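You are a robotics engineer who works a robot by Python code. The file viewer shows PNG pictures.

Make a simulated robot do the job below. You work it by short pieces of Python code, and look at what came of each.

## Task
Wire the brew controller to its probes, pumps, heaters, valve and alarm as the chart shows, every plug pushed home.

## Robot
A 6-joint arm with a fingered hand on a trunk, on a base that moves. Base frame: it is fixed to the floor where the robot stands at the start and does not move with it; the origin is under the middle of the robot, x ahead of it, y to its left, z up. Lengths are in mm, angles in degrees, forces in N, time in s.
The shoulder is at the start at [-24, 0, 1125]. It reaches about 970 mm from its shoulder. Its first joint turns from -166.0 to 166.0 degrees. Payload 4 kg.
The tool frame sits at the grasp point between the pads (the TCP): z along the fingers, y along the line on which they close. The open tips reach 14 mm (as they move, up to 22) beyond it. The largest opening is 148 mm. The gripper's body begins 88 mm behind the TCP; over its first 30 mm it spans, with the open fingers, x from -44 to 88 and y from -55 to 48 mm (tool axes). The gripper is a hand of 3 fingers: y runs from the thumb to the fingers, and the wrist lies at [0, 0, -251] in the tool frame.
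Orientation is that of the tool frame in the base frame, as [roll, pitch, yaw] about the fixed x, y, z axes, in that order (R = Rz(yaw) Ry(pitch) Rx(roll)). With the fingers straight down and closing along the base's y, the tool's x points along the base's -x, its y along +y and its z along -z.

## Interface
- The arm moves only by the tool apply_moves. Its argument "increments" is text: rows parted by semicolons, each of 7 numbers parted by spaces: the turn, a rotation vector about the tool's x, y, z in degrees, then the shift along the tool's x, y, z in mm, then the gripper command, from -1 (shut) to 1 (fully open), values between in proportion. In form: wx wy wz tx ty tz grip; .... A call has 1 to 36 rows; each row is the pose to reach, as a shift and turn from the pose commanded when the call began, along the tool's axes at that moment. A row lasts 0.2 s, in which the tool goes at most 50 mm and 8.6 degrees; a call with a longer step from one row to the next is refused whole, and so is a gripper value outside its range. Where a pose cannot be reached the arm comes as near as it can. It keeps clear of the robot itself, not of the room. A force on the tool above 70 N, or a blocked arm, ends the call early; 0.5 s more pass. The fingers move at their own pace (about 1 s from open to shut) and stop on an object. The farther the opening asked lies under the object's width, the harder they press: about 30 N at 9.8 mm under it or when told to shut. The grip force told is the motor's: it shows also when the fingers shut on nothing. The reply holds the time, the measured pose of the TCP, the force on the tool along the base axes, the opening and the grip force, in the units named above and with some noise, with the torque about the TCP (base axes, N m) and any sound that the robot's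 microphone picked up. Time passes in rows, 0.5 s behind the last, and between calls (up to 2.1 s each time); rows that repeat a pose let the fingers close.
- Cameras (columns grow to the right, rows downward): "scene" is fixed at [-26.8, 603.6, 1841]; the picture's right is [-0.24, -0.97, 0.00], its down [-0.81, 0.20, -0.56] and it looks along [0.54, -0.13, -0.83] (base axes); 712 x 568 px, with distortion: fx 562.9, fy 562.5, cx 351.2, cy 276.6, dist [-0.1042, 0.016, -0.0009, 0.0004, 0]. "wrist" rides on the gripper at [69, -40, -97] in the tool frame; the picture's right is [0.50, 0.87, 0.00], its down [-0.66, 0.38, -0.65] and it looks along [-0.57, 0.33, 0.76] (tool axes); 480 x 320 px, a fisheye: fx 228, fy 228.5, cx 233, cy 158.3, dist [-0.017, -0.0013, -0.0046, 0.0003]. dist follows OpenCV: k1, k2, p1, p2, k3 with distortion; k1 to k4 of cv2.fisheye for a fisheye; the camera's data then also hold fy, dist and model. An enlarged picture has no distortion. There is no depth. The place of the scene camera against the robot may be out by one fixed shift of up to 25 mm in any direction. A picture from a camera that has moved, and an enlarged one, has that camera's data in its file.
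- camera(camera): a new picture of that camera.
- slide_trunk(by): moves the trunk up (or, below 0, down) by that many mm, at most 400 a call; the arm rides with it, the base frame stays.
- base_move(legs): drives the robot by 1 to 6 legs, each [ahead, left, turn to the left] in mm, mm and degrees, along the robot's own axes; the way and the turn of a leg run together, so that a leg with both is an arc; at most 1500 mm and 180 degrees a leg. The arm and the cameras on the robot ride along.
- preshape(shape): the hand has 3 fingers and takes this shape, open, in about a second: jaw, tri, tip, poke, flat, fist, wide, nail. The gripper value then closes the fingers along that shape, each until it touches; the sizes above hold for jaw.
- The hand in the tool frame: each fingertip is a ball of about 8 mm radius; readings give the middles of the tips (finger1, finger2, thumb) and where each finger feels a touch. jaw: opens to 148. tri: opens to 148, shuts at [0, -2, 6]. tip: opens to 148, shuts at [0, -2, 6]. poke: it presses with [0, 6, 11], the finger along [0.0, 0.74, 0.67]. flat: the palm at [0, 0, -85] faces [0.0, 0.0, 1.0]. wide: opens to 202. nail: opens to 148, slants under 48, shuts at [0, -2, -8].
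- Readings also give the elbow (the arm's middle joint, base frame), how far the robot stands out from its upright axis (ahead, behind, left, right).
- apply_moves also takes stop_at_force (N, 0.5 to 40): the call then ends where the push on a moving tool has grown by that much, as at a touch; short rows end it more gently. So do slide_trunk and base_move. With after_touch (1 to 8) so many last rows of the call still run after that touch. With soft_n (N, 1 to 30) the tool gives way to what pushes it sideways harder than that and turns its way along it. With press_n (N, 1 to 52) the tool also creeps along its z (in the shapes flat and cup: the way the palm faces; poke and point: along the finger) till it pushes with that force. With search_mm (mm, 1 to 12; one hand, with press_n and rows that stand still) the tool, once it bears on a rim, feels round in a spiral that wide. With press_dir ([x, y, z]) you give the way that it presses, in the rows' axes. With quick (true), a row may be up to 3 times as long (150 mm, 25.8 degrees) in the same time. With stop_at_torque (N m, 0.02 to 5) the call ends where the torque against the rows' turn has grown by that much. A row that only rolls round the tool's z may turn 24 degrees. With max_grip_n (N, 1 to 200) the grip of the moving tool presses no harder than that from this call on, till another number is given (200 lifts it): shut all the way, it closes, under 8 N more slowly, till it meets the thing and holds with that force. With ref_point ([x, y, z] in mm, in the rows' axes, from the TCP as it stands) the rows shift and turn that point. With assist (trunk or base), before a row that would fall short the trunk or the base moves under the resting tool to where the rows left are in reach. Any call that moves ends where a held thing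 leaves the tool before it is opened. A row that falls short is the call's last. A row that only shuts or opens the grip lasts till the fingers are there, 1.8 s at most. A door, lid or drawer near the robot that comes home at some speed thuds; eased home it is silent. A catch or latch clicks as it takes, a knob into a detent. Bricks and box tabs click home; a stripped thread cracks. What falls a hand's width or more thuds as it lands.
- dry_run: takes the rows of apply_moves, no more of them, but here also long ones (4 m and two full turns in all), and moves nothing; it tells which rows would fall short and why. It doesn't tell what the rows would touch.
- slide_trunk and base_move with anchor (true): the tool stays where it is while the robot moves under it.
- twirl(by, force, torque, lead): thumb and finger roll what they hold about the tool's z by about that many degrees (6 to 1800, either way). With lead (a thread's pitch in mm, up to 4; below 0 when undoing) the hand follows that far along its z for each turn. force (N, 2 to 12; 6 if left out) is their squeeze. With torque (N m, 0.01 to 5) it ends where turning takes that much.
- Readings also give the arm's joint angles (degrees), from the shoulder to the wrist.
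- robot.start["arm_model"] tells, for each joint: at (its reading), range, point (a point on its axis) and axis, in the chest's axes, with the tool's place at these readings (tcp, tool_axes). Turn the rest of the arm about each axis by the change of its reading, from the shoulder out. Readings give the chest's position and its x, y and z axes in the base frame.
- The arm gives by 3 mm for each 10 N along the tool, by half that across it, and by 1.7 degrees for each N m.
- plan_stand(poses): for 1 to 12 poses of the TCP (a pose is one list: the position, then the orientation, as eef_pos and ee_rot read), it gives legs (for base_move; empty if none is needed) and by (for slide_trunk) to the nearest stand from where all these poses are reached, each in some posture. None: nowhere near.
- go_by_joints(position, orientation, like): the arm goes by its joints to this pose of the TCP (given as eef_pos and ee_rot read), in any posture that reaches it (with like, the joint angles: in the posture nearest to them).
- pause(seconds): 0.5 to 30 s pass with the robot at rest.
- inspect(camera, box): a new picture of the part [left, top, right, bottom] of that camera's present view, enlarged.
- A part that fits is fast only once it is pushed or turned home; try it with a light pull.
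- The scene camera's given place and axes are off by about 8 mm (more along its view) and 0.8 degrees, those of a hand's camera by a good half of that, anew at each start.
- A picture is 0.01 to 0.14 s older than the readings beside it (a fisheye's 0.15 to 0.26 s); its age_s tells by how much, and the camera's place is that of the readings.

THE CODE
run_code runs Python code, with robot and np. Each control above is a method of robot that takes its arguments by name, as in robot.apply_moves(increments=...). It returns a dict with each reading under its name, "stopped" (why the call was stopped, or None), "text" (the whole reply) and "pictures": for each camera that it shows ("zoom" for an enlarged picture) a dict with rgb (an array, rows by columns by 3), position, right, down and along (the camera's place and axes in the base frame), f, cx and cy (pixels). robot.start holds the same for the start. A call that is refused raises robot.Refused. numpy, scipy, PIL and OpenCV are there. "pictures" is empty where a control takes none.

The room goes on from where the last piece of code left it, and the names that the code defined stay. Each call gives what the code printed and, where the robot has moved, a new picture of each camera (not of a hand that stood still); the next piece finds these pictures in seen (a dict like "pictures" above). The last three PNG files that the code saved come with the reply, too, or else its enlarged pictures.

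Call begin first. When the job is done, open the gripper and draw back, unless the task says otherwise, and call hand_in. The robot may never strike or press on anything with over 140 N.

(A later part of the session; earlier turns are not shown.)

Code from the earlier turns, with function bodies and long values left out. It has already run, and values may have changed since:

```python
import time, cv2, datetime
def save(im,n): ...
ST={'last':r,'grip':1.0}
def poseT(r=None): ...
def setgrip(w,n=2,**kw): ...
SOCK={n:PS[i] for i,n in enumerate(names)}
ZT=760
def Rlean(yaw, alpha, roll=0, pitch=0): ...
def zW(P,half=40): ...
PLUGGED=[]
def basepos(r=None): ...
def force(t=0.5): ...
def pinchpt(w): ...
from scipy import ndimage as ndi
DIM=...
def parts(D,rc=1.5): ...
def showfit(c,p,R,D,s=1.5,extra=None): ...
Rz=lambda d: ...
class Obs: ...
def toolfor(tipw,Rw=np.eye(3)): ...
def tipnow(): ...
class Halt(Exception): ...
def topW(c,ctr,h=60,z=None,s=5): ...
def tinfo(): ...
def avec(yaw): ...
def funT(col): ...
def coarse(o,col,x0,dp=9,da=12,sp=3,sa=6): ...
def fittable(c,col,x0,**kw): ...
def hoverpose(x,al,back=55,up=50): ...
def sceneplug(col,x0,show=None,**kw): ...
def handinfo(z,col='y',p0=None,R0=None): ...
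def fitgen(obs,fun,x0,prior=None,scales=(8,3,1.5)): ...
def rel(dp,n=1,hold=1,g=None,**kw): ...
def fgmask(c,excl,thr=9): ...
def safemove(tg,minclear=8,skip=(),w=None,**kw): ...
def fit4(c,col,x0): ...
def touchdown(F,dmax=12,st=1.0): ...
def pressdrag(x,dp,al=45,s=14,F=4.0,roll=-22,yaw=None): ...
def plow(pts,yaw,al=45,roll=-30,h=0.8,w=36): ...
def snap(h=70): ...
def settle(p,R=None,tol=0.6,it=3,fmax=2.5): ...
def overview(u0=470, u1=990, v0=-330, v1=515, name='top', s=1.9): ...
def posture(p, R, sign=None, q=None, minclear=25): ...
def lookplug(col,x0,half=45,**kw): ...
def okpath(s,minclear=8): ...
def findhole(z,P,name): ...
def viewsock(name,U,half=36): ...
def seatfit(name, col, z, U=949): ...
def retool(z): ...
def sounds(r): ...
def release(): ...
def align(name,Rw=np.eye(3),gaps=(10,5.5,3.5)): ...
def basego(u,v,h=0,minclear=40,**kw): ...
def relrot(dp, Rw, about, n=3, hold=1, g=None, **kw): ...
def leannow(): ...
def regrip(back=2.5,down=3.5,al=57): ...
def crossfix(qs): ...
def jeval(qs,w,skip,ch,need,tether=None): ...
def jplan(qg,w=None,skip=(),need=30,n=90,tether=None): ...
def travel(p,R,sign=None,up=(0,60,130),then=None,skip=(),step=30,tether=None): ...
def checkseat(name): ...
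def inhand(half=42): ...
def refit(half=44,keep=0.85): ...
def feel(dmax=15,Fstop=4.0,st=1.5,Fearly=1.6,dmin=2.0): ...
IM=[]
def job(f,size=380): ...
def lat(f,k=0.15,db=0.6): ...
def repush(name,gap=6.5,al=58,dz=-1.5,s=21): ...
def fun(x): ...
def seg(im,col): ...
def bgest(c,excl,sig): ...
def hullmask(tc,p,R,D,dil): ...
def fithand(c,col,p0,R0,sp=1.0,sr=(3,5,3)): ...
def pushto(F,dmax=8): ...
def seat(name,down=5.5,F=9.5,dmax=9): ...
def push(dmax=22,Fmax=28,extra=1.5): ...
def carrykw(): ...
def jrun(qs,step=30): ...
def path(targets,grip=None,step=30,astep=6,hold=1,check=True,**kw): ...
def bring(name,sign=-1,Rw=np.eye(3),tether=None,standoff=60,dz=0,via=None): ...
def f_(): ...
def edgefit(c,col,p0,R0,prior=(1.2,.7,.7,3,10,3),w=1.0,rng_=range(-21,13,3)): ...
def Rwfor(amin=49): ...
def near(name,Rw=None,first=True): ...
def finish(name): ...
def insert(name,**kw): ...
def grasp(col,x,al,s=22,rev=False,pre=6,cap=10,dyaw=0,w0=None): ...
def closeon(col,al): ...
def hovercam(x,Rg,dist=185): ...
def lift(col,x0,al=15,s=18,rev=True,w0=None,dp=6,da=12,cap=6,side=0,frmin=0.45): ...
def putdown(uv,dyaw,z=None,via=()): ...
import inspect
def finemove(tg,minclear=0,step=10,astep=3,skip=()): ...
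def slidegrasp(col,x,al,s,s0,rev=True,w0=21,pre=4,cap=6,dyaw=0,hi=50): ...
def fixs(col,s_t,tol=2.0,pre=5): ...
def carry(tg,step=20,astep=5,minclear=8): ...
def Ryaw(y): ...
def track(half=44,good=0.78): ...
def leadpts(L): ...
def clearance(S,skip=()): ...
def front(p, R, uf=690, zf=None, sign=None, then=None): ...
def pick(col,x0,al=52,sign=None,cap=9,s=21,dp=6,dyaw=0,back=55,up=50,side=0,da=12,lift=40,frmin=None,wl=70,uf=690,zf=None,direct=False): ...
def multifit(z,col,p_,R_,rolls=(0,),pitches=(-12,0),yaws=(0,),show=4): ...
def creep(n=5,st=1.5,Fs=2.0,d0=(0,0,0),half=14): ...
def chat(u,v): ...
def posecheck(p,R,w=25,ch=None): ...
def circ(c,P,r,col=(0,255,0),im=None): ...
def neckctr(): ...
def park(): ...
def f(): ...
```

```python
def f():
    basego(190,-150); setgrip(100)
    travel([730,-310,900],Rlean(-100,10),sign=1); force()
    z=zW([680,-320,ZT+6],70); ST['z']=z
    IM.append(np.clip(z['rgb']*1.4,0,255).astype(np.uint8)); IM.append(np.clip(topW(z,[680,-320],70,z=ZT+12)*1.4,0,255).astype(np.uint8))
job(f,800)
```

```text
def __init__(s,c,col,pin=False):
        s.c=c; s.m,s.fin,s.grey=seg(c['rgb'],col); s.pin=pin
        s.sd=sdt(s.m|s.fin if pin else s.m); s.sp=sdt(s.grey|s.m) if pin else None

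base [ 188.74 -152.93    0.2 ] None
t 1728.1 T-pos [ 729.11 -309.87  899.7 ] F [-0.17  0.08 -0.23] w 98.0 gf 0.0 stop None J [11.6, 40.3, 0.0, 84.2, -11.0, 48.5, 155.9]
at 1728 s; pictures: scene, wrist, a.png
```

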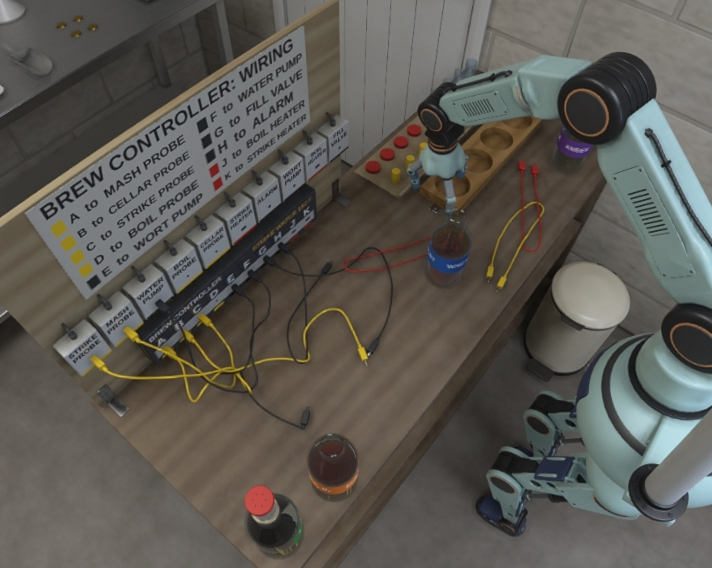

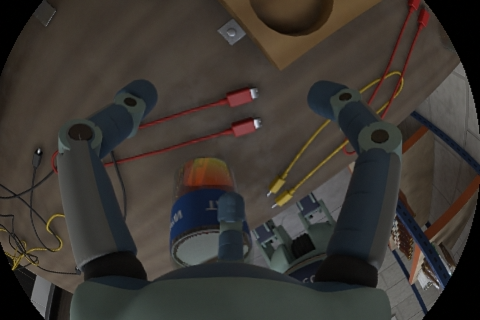

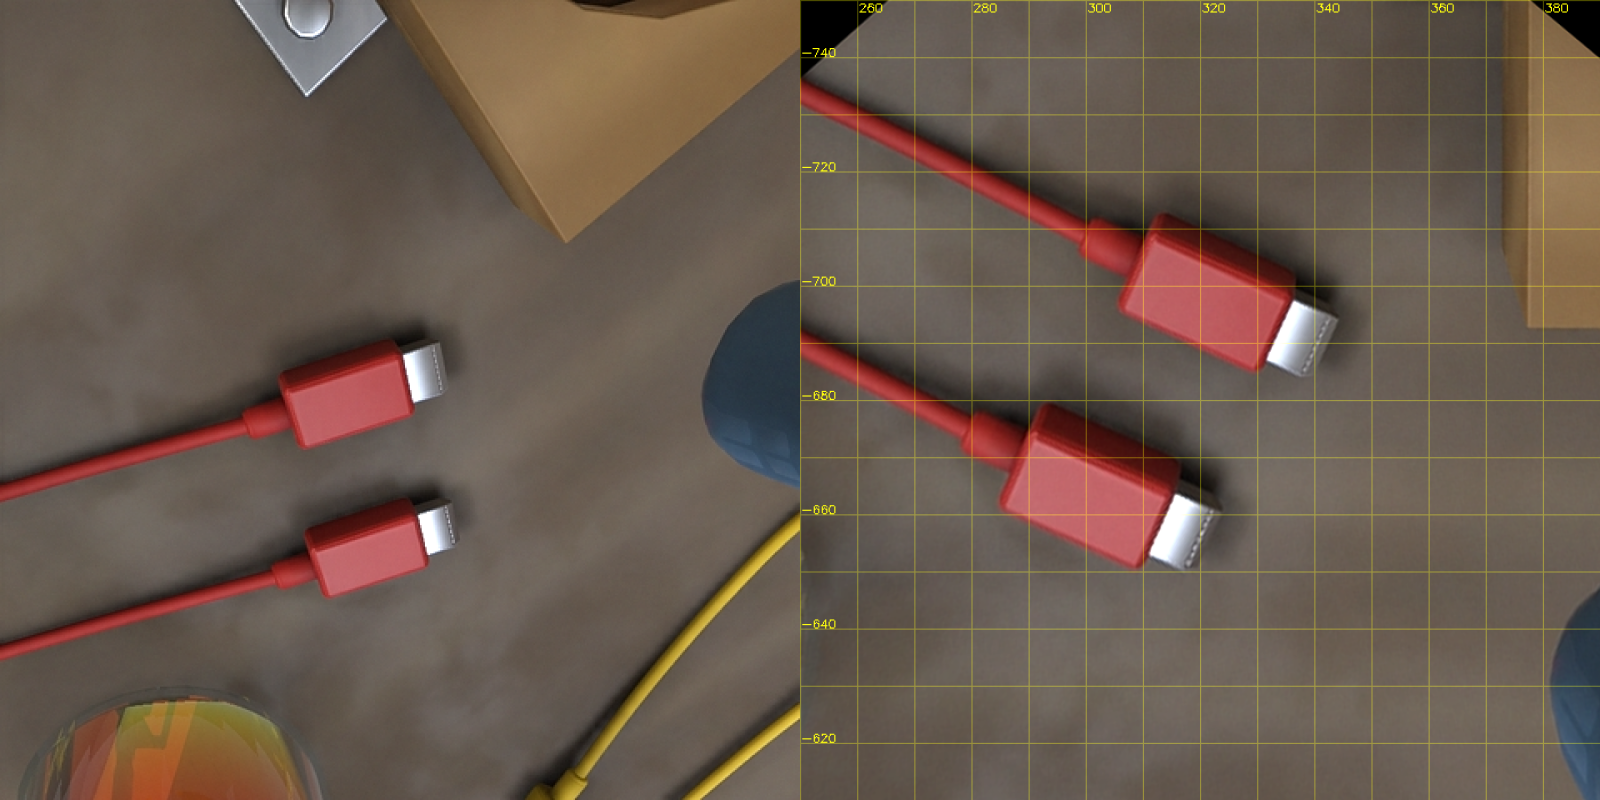

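```python
zA=zW([690,-322,ZT+6],30)
rf=np.array([692,-333,-114.])
for al,dy in ((50,0),(50,-10),(46,-12)):
    ph,pg,Rg=hoverpose(rf+[0,0,dy],al,45,50); print(posecheck(pg,Rg),posecheck(ph,Rg,w=64))
```

```text
[([-1, 67, 0, 68, -47, 72, -156], {'wheat': 7, 'rack': 37}), ([-1, 67, 0, 68, 133, -72, 24], {'wheat': 7, 'rack': 37})] [([-5, 63, 0, 65, -44, 79, -158], {'wheat': 0}), ([-5, 63, 0, 65, 136, -79, 22], {'wheat': 0})]
[([0, 71, 0, 56, -40, 81, -157], {'wheat': 16, 'rack': 36}), ([0, 71, 0, 56, 140, -81, 23], {'wheat': 16, 'rack': 36})] [([-3, 70, 0, 50, -38, 89, -159], {'wheat': 20}), ([-3, 70, 0, 50, 142, -89, 21], {'wheat': 20})]
[([2, 70, 0, 58, -37, 78, -157], {'wheat': 19, 'rack': 35}), ([2, 70, 0, 58, 143, -78, 23], {'wheat': 19, 'rack': 35})] [([-1, 68, 0, 51, -35, 86, -159], {'wheat': 24}), ([-1, 68, 0, 51, 145, -86, 21], {'wheat': 24})]
at 1728 s; pictures: 2070_zoom.png
```

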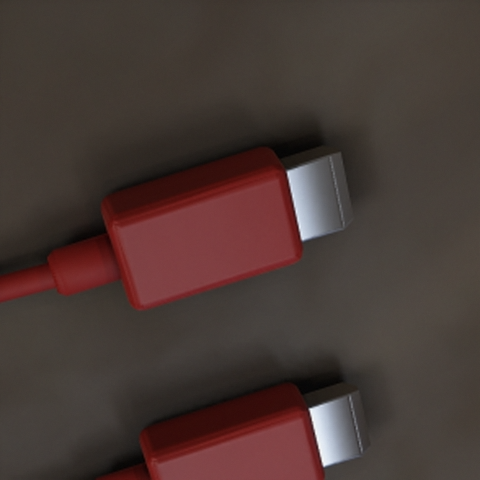

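```python
_seg0=globals().get('_seg0',seg)
def seg(im,col):
    m,fin,grey=_seg0(im,col)
    if col=='r':
        f=cv2.GaussianBlur(im.astype(np.float32),(0,0),0.9); m=(f[...,0]-(f[...,1]+f[...,2])/2)>0.34*f[...,0]+3
        m=ndi.binary_opening(ndi.binary_closing(m,iterations=2),iterations=1)
    return m,fin,grey
DIM['r']=dict(L=28,W=16,H=12,Lr=9.6,Dr=7.8,Lp=9,Dp=12,Hp=4.5)
def f():
    ph,pg,Rg=hoverpose(rf+[0,0,-10],48,50,50); setgrip(76); rel([0,0,60],n=3)
    travel(ph,Rg,sign=-1,then=[(pg,Rg)]); force(); ST['zB']=zW([696,-323,ZT+6],30)
job(f)
zB=ST['zB']; oA,oB=Obs(zA,'r'),Obs(zB,'r')
def fun(x):
    D=dict(DIM['r'],L=x[3],W=x[4],H=x[5]); return np.array([x[0],x[1],ZT+x[5]/2]),Rz(x[2]),D
class Sh:
    def __init__(s,o,i): s.o=o; s.i=i
    def valid(s,p,R,D): return s.o.valid(p+(D['d'] if s.i else 0),R,D)
    def res(s,p,R,D,v): return s.o.res(p+(D['d'] if s.i else 0),R,D,v)
def fun2(x):
    p,R,D=fun(x); D['d']=np.r_[x[6:8],0]; return p,R,D
x,med,fr,n=fitgen([Sh(oA,0),Sh(oB,1)],fun2,[692,-333,-114,28,16,12,0,0]); print(x,med,fr,n)
p,R,D=fun2(x); save(np.hstack([showfit(zA,p,R,D,s=1.6),showfit(zB,p+D['d'],R,D,s=1.6)]),'a')
```

```text
t 1744.0 T-pos [ 730.18 -275.53  831.3 ] F [-0.33  0.21  0.26] w 75.7 gf 0.0 stop None J [-2.6, 69.0, 0.0, 50.5, 143.0, -87.3, 20.3]
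[ 690.85 -333.47 -114.74   28.21   16.09   11.95    0.07    1.31] 0.20991378 1.0 222
at 1744 s; pictures: scene, wrist, a.png
```

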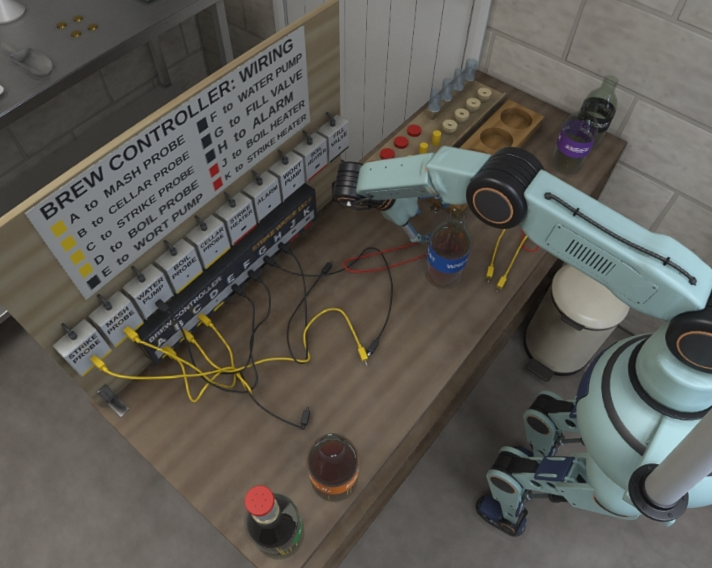

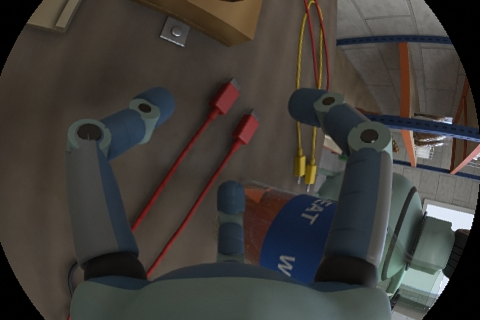

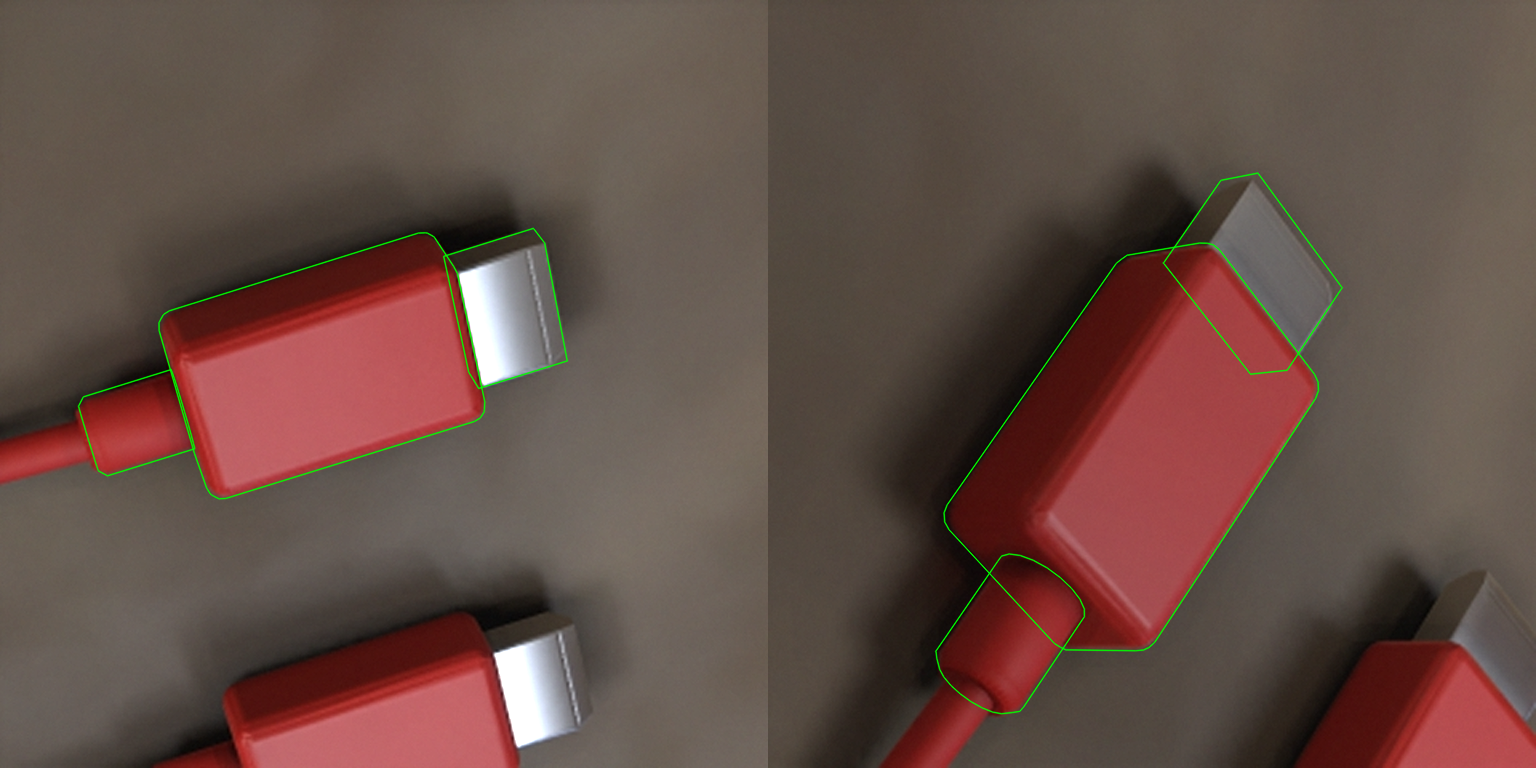

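```python
_parts0=globals().get('_parts0',parts)
def parts(D,rc=1.5):
    b,r,c,p=_parts0(D,rc)
    if 'Hp' in D: p=np.array([[x,sy*(D['Dp']/2-t),sz*(D['Hp']/2-t)] for x,t in ((0,0),(D['Lp']-1.7,0),(D['Lp'],0.9)) for sy in (1,-1) for sz in (1,-1)])
    return b,r,c,p
def f():
    pick('r',[691,-332.3,-114.7],al=48,dyaw=-8,back=45,s=21.5,cap=12,sign=-1,wl=70,direct=True,side=1.0)
job(f,700)
```

```text
wrist fit [ 690.81 -332.58 -114.64] 0.29 1.0 109
   z 781.3 F [ 0.08 -0.99  7.44] tipz [794.5 769.  770.5] r [21.6 22.2 20.9] w 29.7 gf 0.0 [(2, [-2.4, -1.7, -10.7], np.float64(759.8))]
   z 778.1 F [ 1.54 -0.09  3.92] tipz [784.1 770.2 770.2] r [ 9.9 15.9 15. ] w 22.7 gf 5.6 [(1, [4.7, -2.9, 0.1], np.float64(770.3)), (2, [-3.6, 0.3, -5.3], np.float64(764.9))]
hand fit [ 0.9 -0.1  0.4 -2.5  0.6 -0.6] 0.82 0.81 77 fingers [[-12.9, 0.4, 17.9], [-23.1, -12.0, 3.1], [-21.9, 15.2, 4.4]] tip px [ 6. -3.] taken
   z 815.7 F [ 0.22 -0.02 -0.04] tipz [820.5 806.4 806.4] r [ 8.9 15.7 16. ] w 19.1 gf 5.9 [(1, [5.3, -2.8, -0.1], np.float64(806.3)), (2, [-5.5, 2.7, -0.2], np.float64(806.2))]
t 1765.7 T-pos [ 699.29 -316.23  815.7 ] F [ 0.22 -0.02 -0.04] w 19.1 gf 5.9 stop None J [0.7, 64.5, 0.0, 63.7, 140.2, -78.1, 22.8]
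at 1766 s; pictures: scene, wrist, a.png
```

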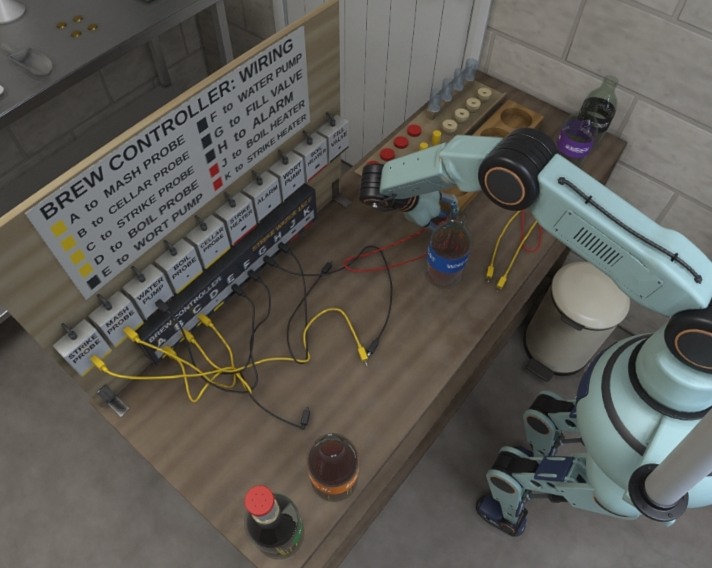

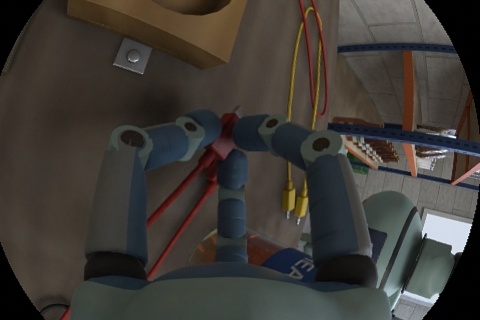

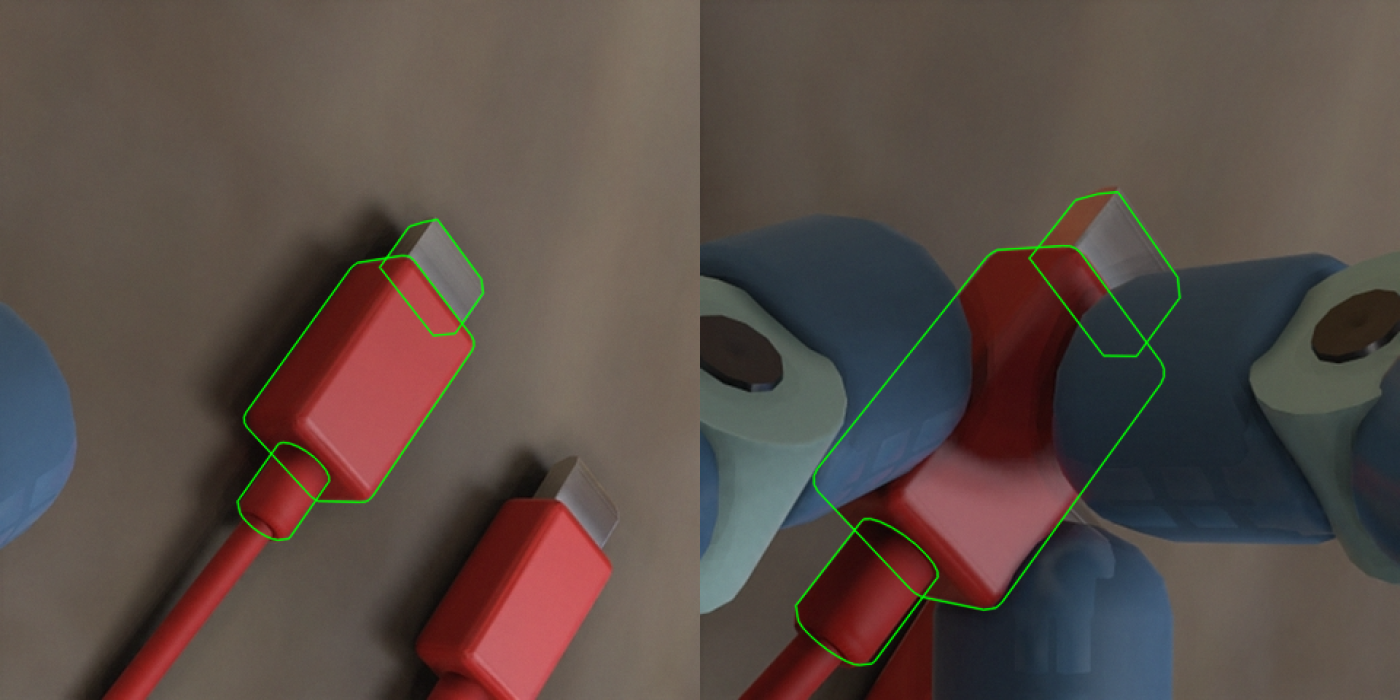

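```python
def f():
    pp,Rt=toolfor(SOCK['J']-[70,0,-12])
    safemove([(np.array([760,-290,850.]),Ryaw(-100)),(np.array([815,-200,870.]),Ryaw(-60)),(np.array([835,-90,868.]),Ryaw(-15)),(pp,Rt)],step=20,astep=7); print(force()); tinfo()
    near('J'); tinfo()
job(f,700)
```

```text
[-0.06  0.06  0.38]
   z 854.4 F [-0.06  0.06  0.38] tipz [859.2 844.5 845.8] r [ 8.9 15.7 16.3] w 18.3 gf 5.1 [(1, [0.7, 4.5, -0.0], np.float64(844.5)), (2, [-0.1, -7.4, -0.3], np.float64(845.5))]
track [ 0.3 -0.1 -0.  -0.2 -1.7 -0.5] 0.54 0.86 taken lean 47
lean in hand 47, nose up 2
J [-10.9  53.4   0.   86.   33.2 -17.8  38.4]
hole [949.   -48.19 824.84] size [14.  6.] tip [936.64 -45.33 828.07] tip-hole [-12.36   2.86   3.23]
hole [949.   -48.43 825.14] size [13.88  6.  ] tip [944.18 -49.79 824.77] tip-hole [-4.82 -1.37 -0.37]
hole [949.   -47.93 826.22] size [13.75  7.25] tip [946.87 -48.57 824.67] tip-hole [-2.13 -0.63 -1.55]
   z 836.8 F [-0.03 -0.33  0.24] tipz [841.7 826.8 828.2] r [ 8.9 15.7 16.3] w 18.3 gf 5.7 [(1, [0.6, 5.1, 0.5], np.float64(827.3)), (2, [-0.6, -7.5, -0.3], np.float64(827.9))]
t 1776.9 T-pos [916.68 -47.36 836.8 ] F [-0.03 -0.33  0.24] w 18.3 gf 5.7 stop None J [-10.4, 54.6, 0.0, 83.8, 34.0, -16.8, 37.3]
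at 1777 s; pictures: scene, wrist, a.png
```

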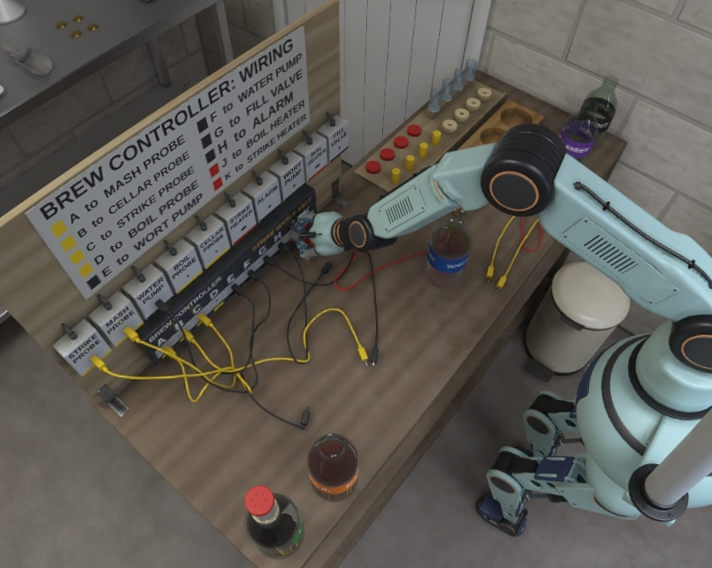

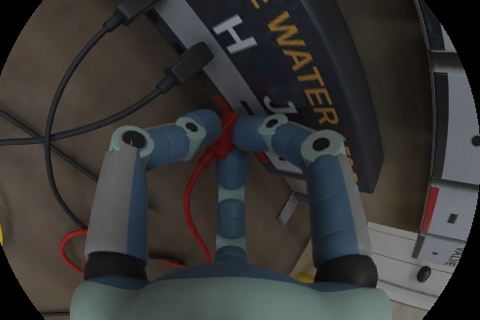

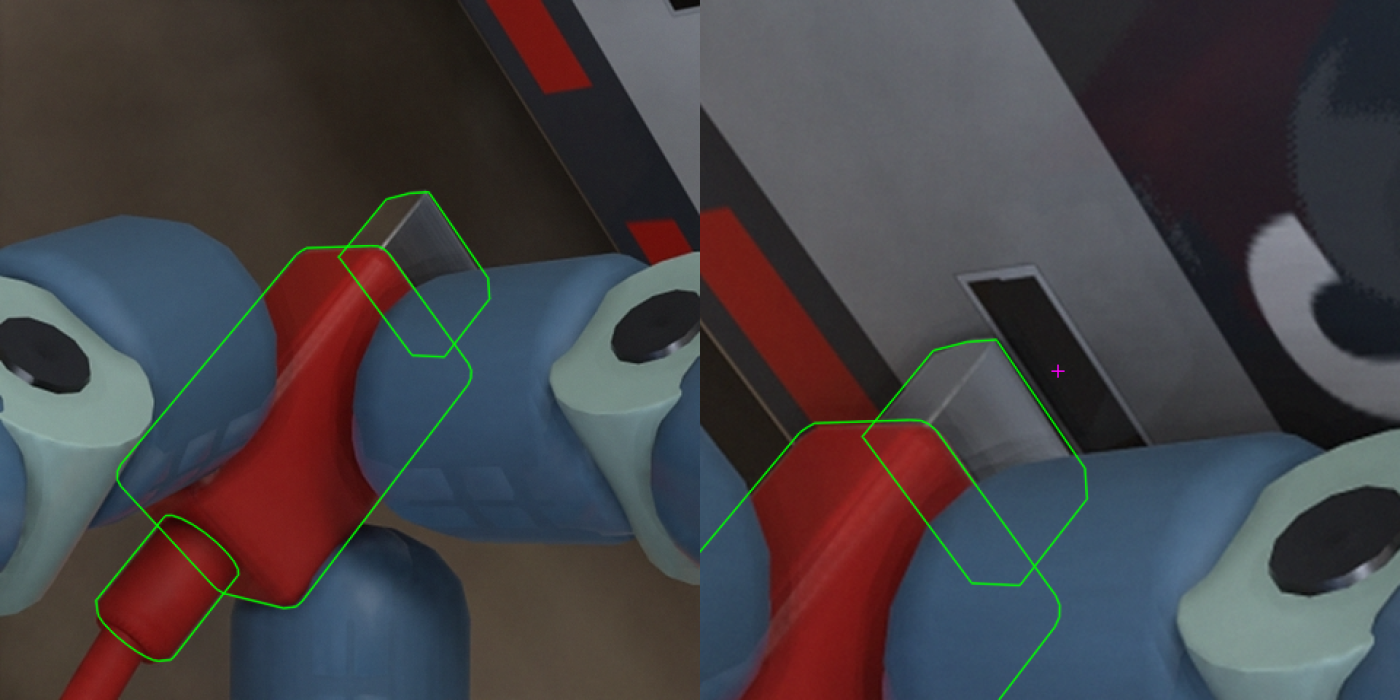

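```python
job(lambda: creep(5,d0=(0,0.3,0.7),Fs=2.5,half=18),390)
```

```text
[947.2 -48.6 826.8] [ 0.2 -0.1  0.1]
   [948.2 -48.  826.1] [-3.  -0.1  0.3]
t 1779.6 T-pos [918.03 -46.75 838.3 ] F [-2.99  0.11  0.14] w 17.6 gf 11.8 stop None J [-10.4, 54.8, 0.0, 83.1, 35.2, -16.3, 36.1]
at 1780 s; pictures: scene, wrist, a.png
```

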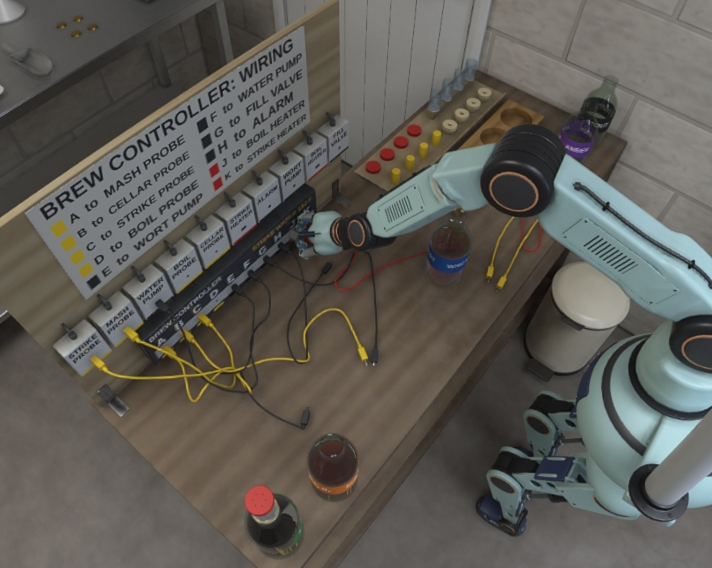

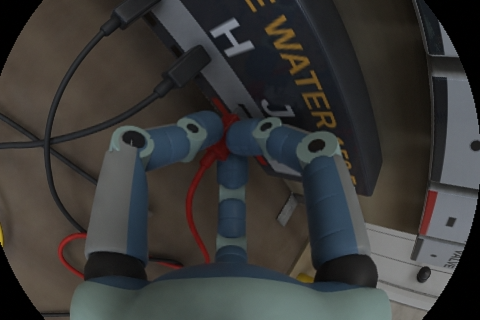

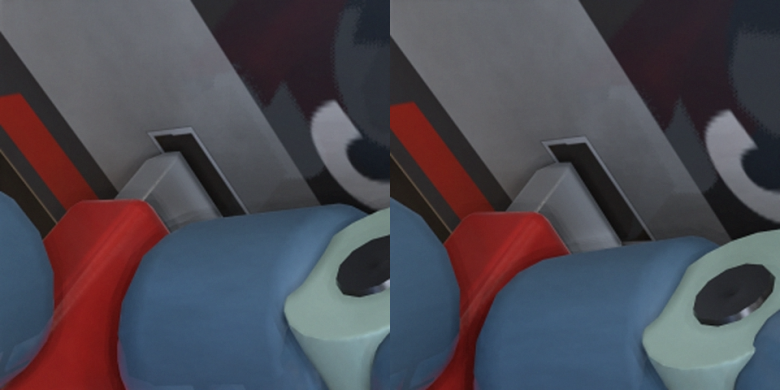

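```python
def f():
    rel([-2,0,0],hold=1); rel([0,0.2,1.6],hold=2); creep(4,Fs=2.5,half=18)
job(f,480)
```

```text
[948.  -47.8 828.5] [-0.8 -0.3  0.2]
   [949.5 -47.3 828.4] [-1.9 -0.1  0.4]
   [950.8 -47.6 827.7] [-3.1  0.   0.4]
t 1784.5 T-pos [920.63 -46.46 839.9 ] F [-3.16  0.29  0.07] w 17.8 gf 11.6 stop None J [-10.4, 54.8, 0.0, 82.6, 36.0, -15.9, 35.2]
at 1785 s; pictures: scene, wrist, a.png
```

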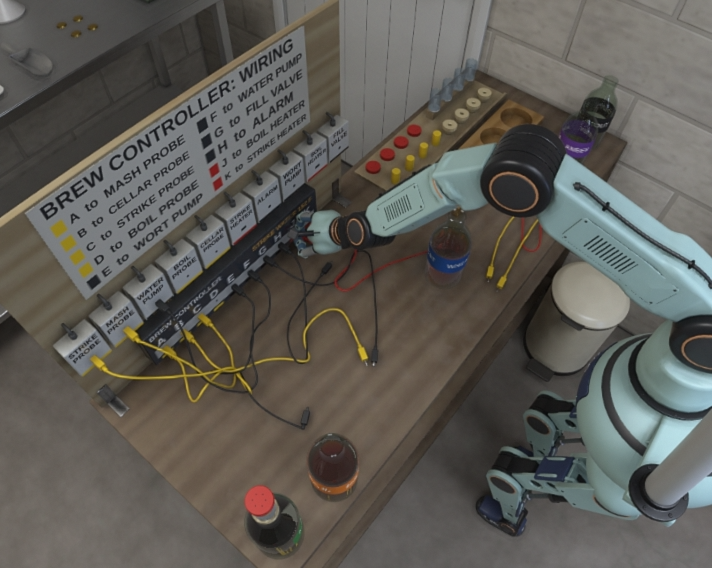

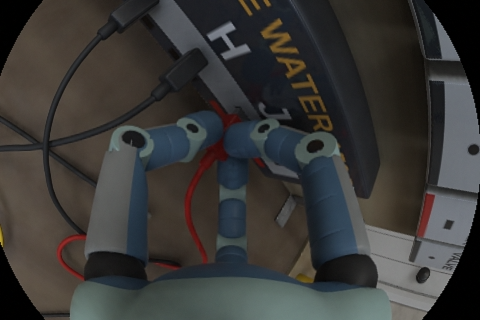

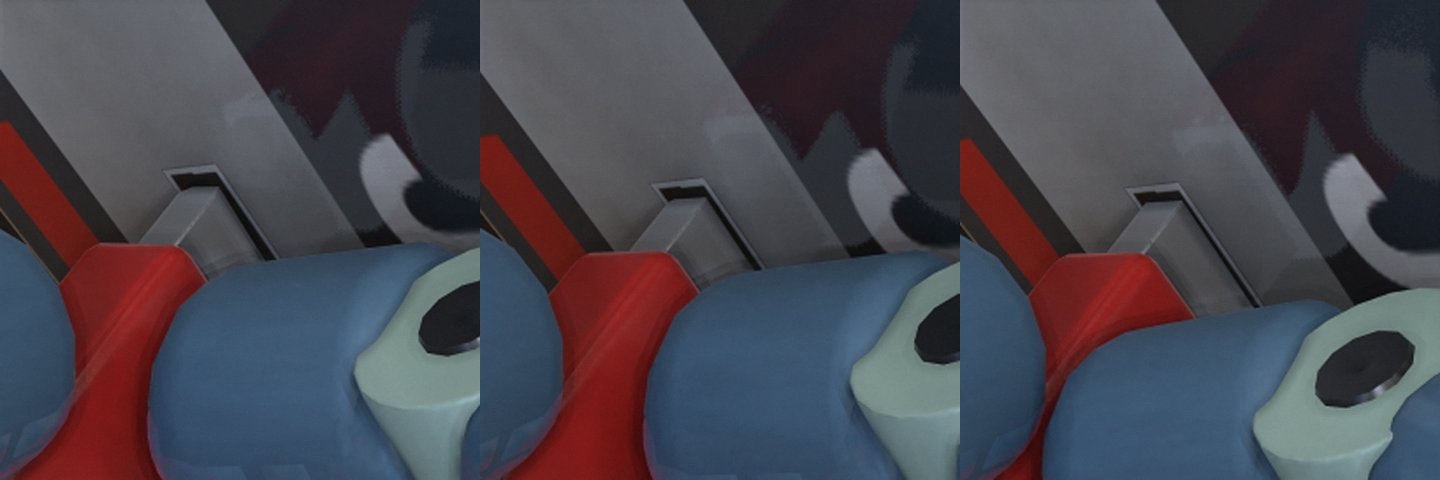

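```python
def f():
    IM.append(np.clip(zW(tipnow(),18)['rgb']*1.6,0,255).astype(np.uint8))
    ST['t'],ST['ok']=pushto(9.5,7.5); IM.append(np.clip(zW(tipnow(),22)['rgb']*1.6,0,255).astype(np.uint8)); IM.append(np.clip(inhand(45)['rgb']*1.6,0,255).astype(np.uint8)); tinfo()
job(f,480)
```

```text
pushto 1.5: -4.3 -0.1 0.7  | 3.0: -5.4 0.4 0.5  | 4.5: -7.5 0.8 1.1  | 6.0: -9.5 0.1 1.1 
   z 841.5 F [-9.51  0.06  1.13] tipz [844.3 832.5 832.8] r [ 2.8 15.1 14.8] w 17.2 gf 11.8 [(0, [3.9, -3.1, -9.2], np.float64(835.1)), (1, [0.2, 5.8, -1.2], np.float64(831.3)), (2, [0.3, -5.3, 0.7], np.float64(833.5))]
t 1789.0 T-pos [923.05 -46.42 841.5 ] F [-9.51  0.06  1.13] w 17.2 gf 11.8 stop None J [-10.4, 55.2, 0.0, 81.4, 38.1, -15.1, 33.1]
at 1789 s; pictures: scene, wrist, a.png
```

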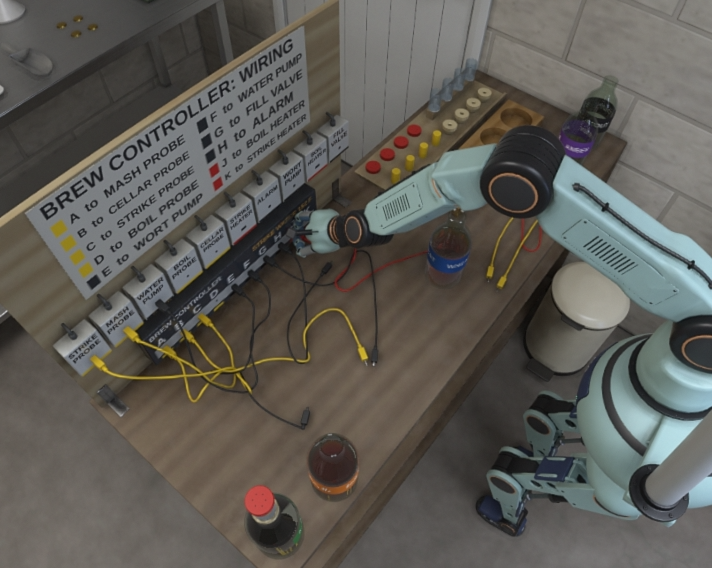

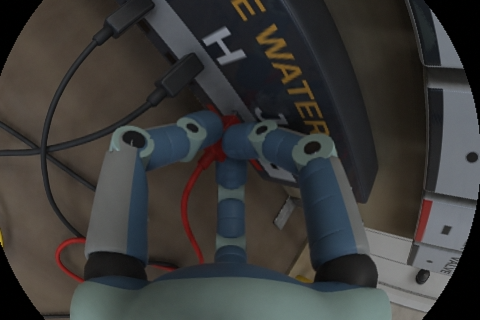

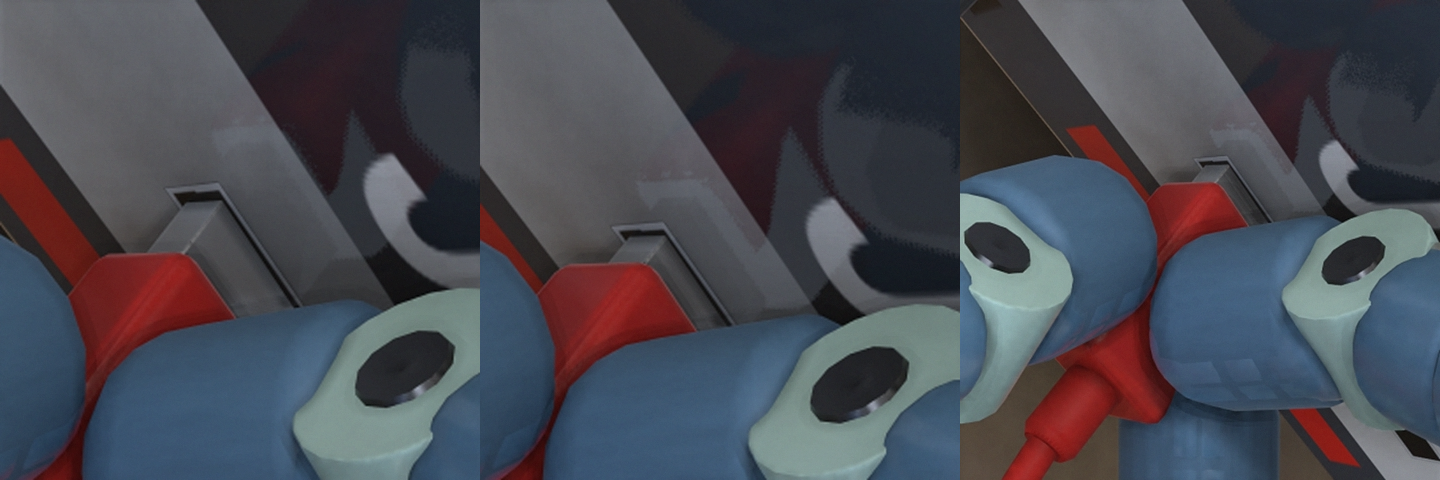

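```python
def seat2(name,t,down=5.5):
    regrip(back=1+max(0,t-3)*0.5,down=down); IM.append(np.clip(inhand(45)['rgb']*1.6,0,255).astype(np.uint8)); ok=push()
    if not ok: IM.append(np.clip(inhand(45)['rgb']*1.6,0,255).astype(np.uint8)); raise Halt('no snap')
    release(); PLUGGED.append(name); IM.append(checkseat(name))
job(lambda: seat2('J',ST['t'],down=6),480)
```

```text
z 835.9 F [0.38 0.19 1.98] tipz [842.8 828.2 828. ] r [ 9.6 14.6 14.6] w 19.7 gf 30.2 [(0, [4.1, -4.0, -6.4], np.float64(836.4)), (1, [-0.2, 4.6, -0.7], np.float64(827.5)), (2, [0.5, -4.6, 0.4], np.float64(828.4))]
   push 3: -4.2 -0.8 4.7  | 6: -10.3 -0.9 4.7  | 9: -15.2 -0.7 5.5  | 11: -14.7 -0.2 6.9  | 13: -15.3 0.2 6.7  | 15: -16 0.3 6.7  | 17: -14.3 0.3 6.5 snap | 18.5: -15.9 0.3 6.7 
t 1809.5 T-pos [876.59 -45.43 881.6 ] F [ 0.13 -0.04 -0.08] w 28.8 gf 0.0 stop None J [-11.8, 47.4, 0.0, 99.2, 20.9, -32.5, 51.3]
at 1809 s; pictures: scene, wrist, a.png
```

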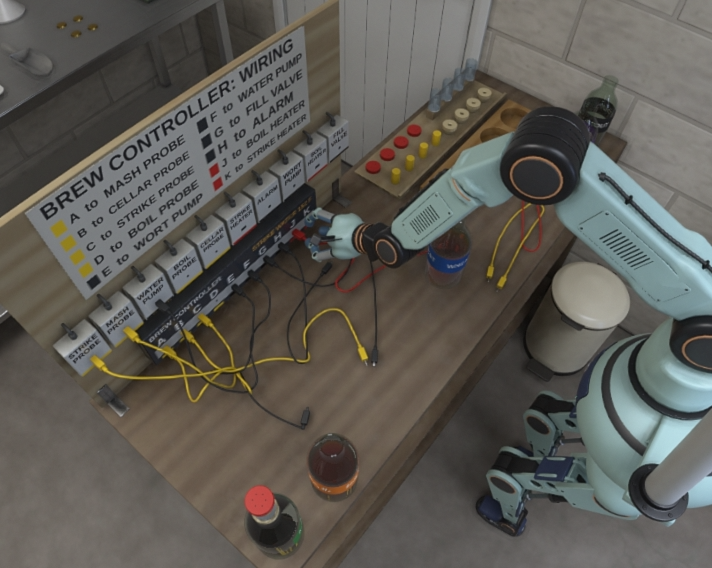

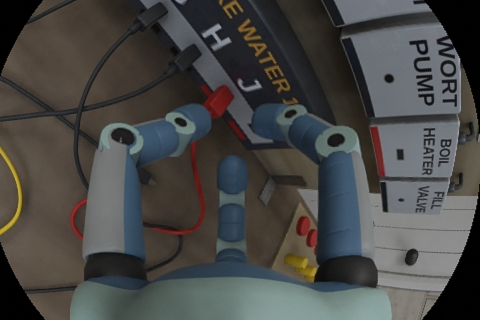

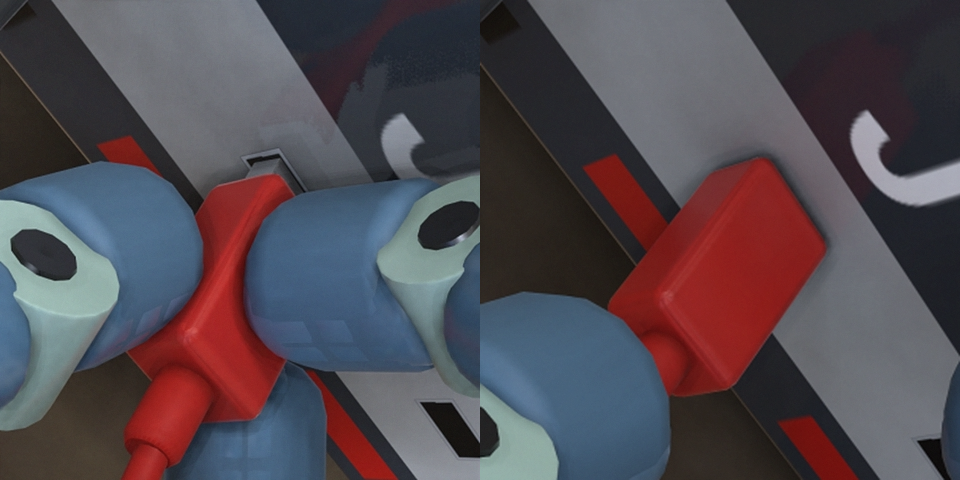

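```python
def f():
    park(); basego(188,-215)
job(f)
y4b=sceneplug('y',[515,-255,97],dp=8,da=15)
for al,rev in ((20,True),(35,True),(35,False),(20,False)):
    Rg=Rlean(y4b[2]+(180 if rev else 0),al)
    print(al,rev,posecheck(np.array([517,-272,778.]),Rg),posecheck(np.array([535,-450,778.]),Rz(18)@Rg))
```

```text
base [ 189.28 -213.09    0.4 ] None
t 1817.5 T-pos [ 640.95 -645.82 1169.1 ] F [-0.62 -0.16  0.7 ] w 28.9 gf 0.1 stop None J [53.1, 11.8, 0.0, 112.3, -71.0, -28.8, 120.5]
scene fit [ 514.93 -255.17   97.57] 0.71 1.0 113
20 True [([-5, 39, 0, 132, 91, -21, 56], {'wheat': 6}), ([-5, 39, 0, 132, -89, 21, -124], {'wheat': 6})] [([24, 40, 0, 128, 45, -14, 56], {}), ([24, 40, 0, 128, -135, 14, -124], {})]
35 True [([-14, 44, 0, 130, 94, -37, 63], {'wheat': -10}), ([-14, 44, 0, 130, -86, 37, -117], {'wheat': -10})] [([18, 44, 0, 133, 40, -37, 68], {}), ([18, 44, 0, 133, -140, 37, -112], {})]
35 False [([27, 47, 0, 116, -131, -44, 69], {}), ([27, 47, 0, 116, 49, 44, -111], {})] [([39, 58, 0, 85, 20, 66, -110], {}), ([39, 58, 0, 85, -160, -66, 70], {})]
20 False [([21, 41, 0, 124, -130, -27, 74], {}), ([21, 41, 0, 124, 50, 27, -106], {})] [([37, 49, 0, 99, 19, 45, -108], {}), ([37, 49, 0, 99, -161, -45, 72], {})]
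at 1818 s; pictures: scene, wrist, 2188_zoom.png
```

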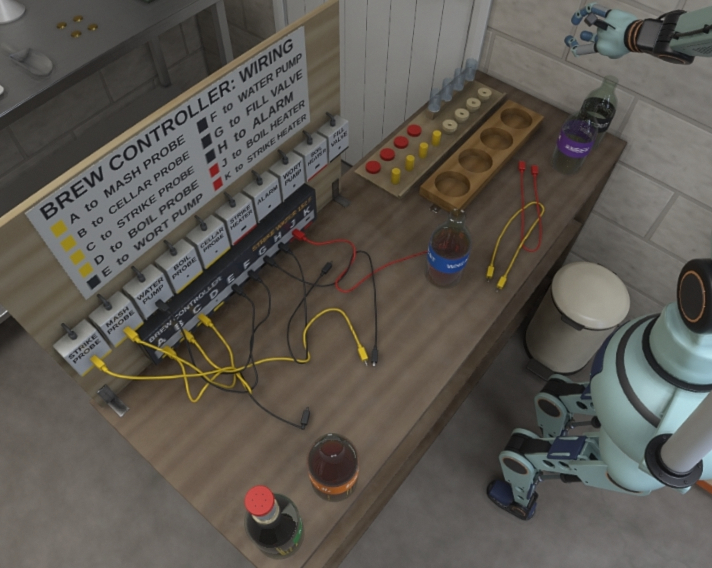

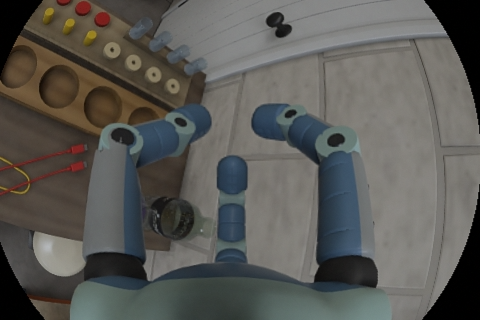

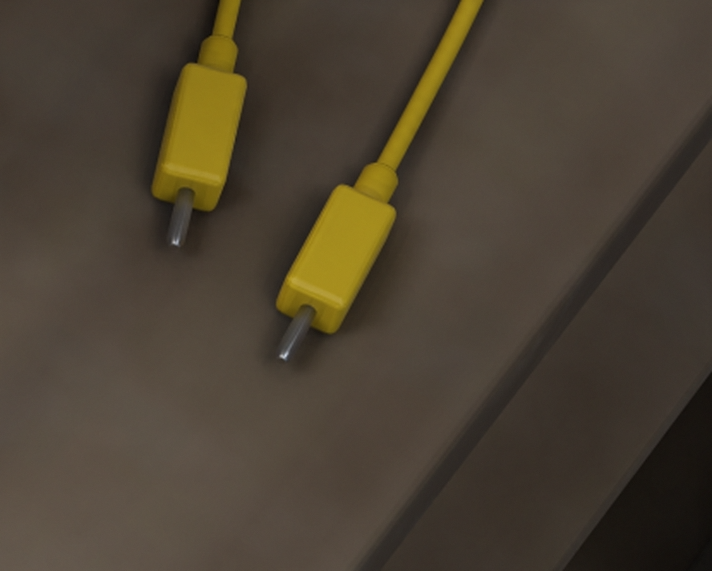

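```python
def f():
    pick('y',y4b,al=42,s=18,sign=1,direct=True,cap=8,lift=18,back=45,wl=64,side=0.5)
    p,R=poseT(); d=np.array([0,0,p[2]])-R@pinchpt(16)*[1,1,0]
    carry([(np.array([524,-340,0.])+d,R),(np.array([530,-400,0.])+d,Rz(6)@R)],step=12)
    IM.append(np.clip(zW([560,-470,ZT],170)['rgb']*1.3,0,255).astype(np.uint8))
job(f,600)
```

```text
wrist fit [ 513.96 -253.57   97.84] 0.22 0.98 119
   z 786.6 F [-0.77 -0.73  4.02] tipz [795.8 776.8 775.8] r [20.7 18.5 19.4] w 25.8 gf 0.1 [(1, [11.5, -6.9, -3.3], np.float64(773.4))]
HALT early contact
t 1835.3 T-pos [ 515.54 -268.03  786.6 ] F [-0.77 -0.73  4.02] w 25.8 gf 0.1 stop None J [29.2, 49.0, 0.0, 113.7, 48.5, 51.0, -112.0]
at 1835 s; pictures: scene, wrist, a.png
```

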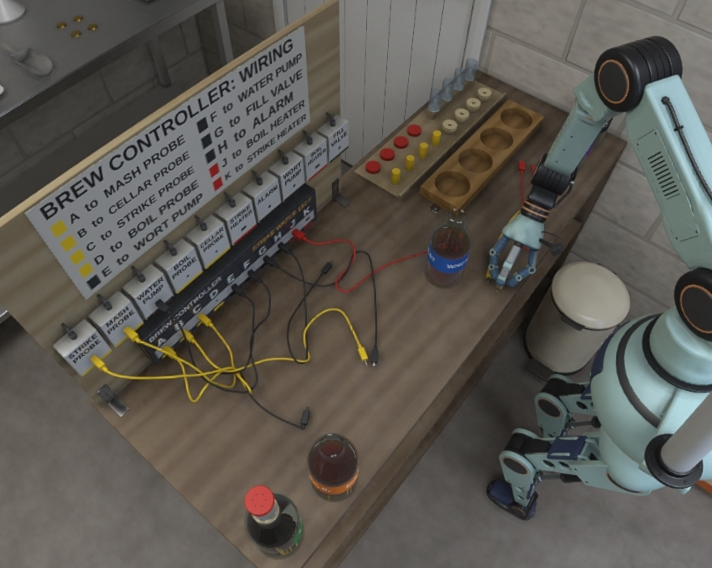

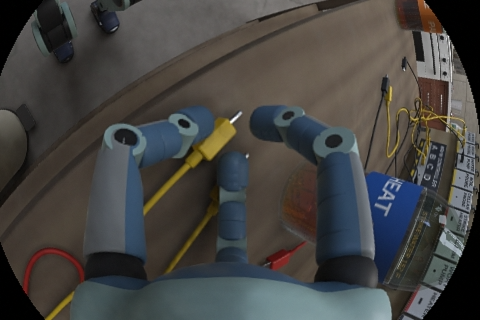

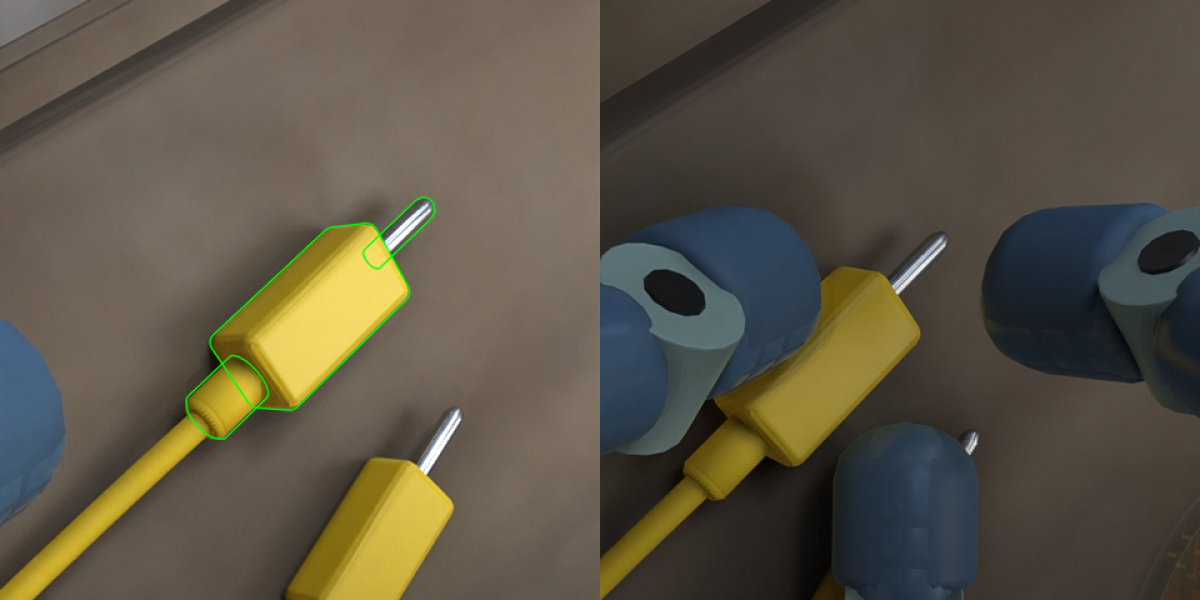

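```python
def f():
    rel([0,0,18],n=3,hold=2); x,fr,im=lookplug('y',ST['x']); IM.append(im); ST['x']=x
    grasp('y',x,30,s=15,pre=4,cap=6,dyaw=-14,w0=22.5); rel([0,0,18],n=4,hold=2,max_grip_n=8); tinfo(); IM.append(inhand(60)['rgb'])
    if ST['last']['grip_width']<8: raise Halt('not held')
job(f,600)
```

```text
wrist fit [ 515.15 -254.35   97.79] 0.27 0.97 63
   z 780.0 F [-1.62 -1.09  6.46] tipz [784.7 769.8 770.5] r [18.7 18.7 18.2] w 23.1 gf 0.1 [(2, [0.6, -0.7, -10.2], np.float64(760.3))]
   z 777.0 F [-1.45 -0.21  6.25] tipz [779.6 769.5 769.3] r [11.  14.4 12.9] w 15.5 gf 5.7 [(0, [2.8, -0.1, -9.0], np.float64(770.5)), (1, [-5.5, 0.1, -0.0], np.float64(769.4)), (2, [3.5, 0.5, -5.4], np.float64(763.9))]
   z 794.7 F [ 0.06 -0.23 -0.49] tipz [796.9 786.7 786.5] r [ 9.3 14.6 14.4] w 15.9 gf 6.0 [(0, [5.2, 2.3, -7.7], np.float64(789.1)), (1, [-6.3, 0.0, -0.3], np.float64(786.4)), (2, [5.9, -0.6, 1.2], np.float64(787.7))]
t 1852.8 T-pos [ 515.68 -261.74  794.7 ] F [ 0.06 -0.23 -0.49] w 15.9 gf 6.0 stop None J [26.1, 40.8, 0.0, 125.7, 63.0, 35.8, -110.8]
at 1853 s; pictures: scene, wrist, a.png
```

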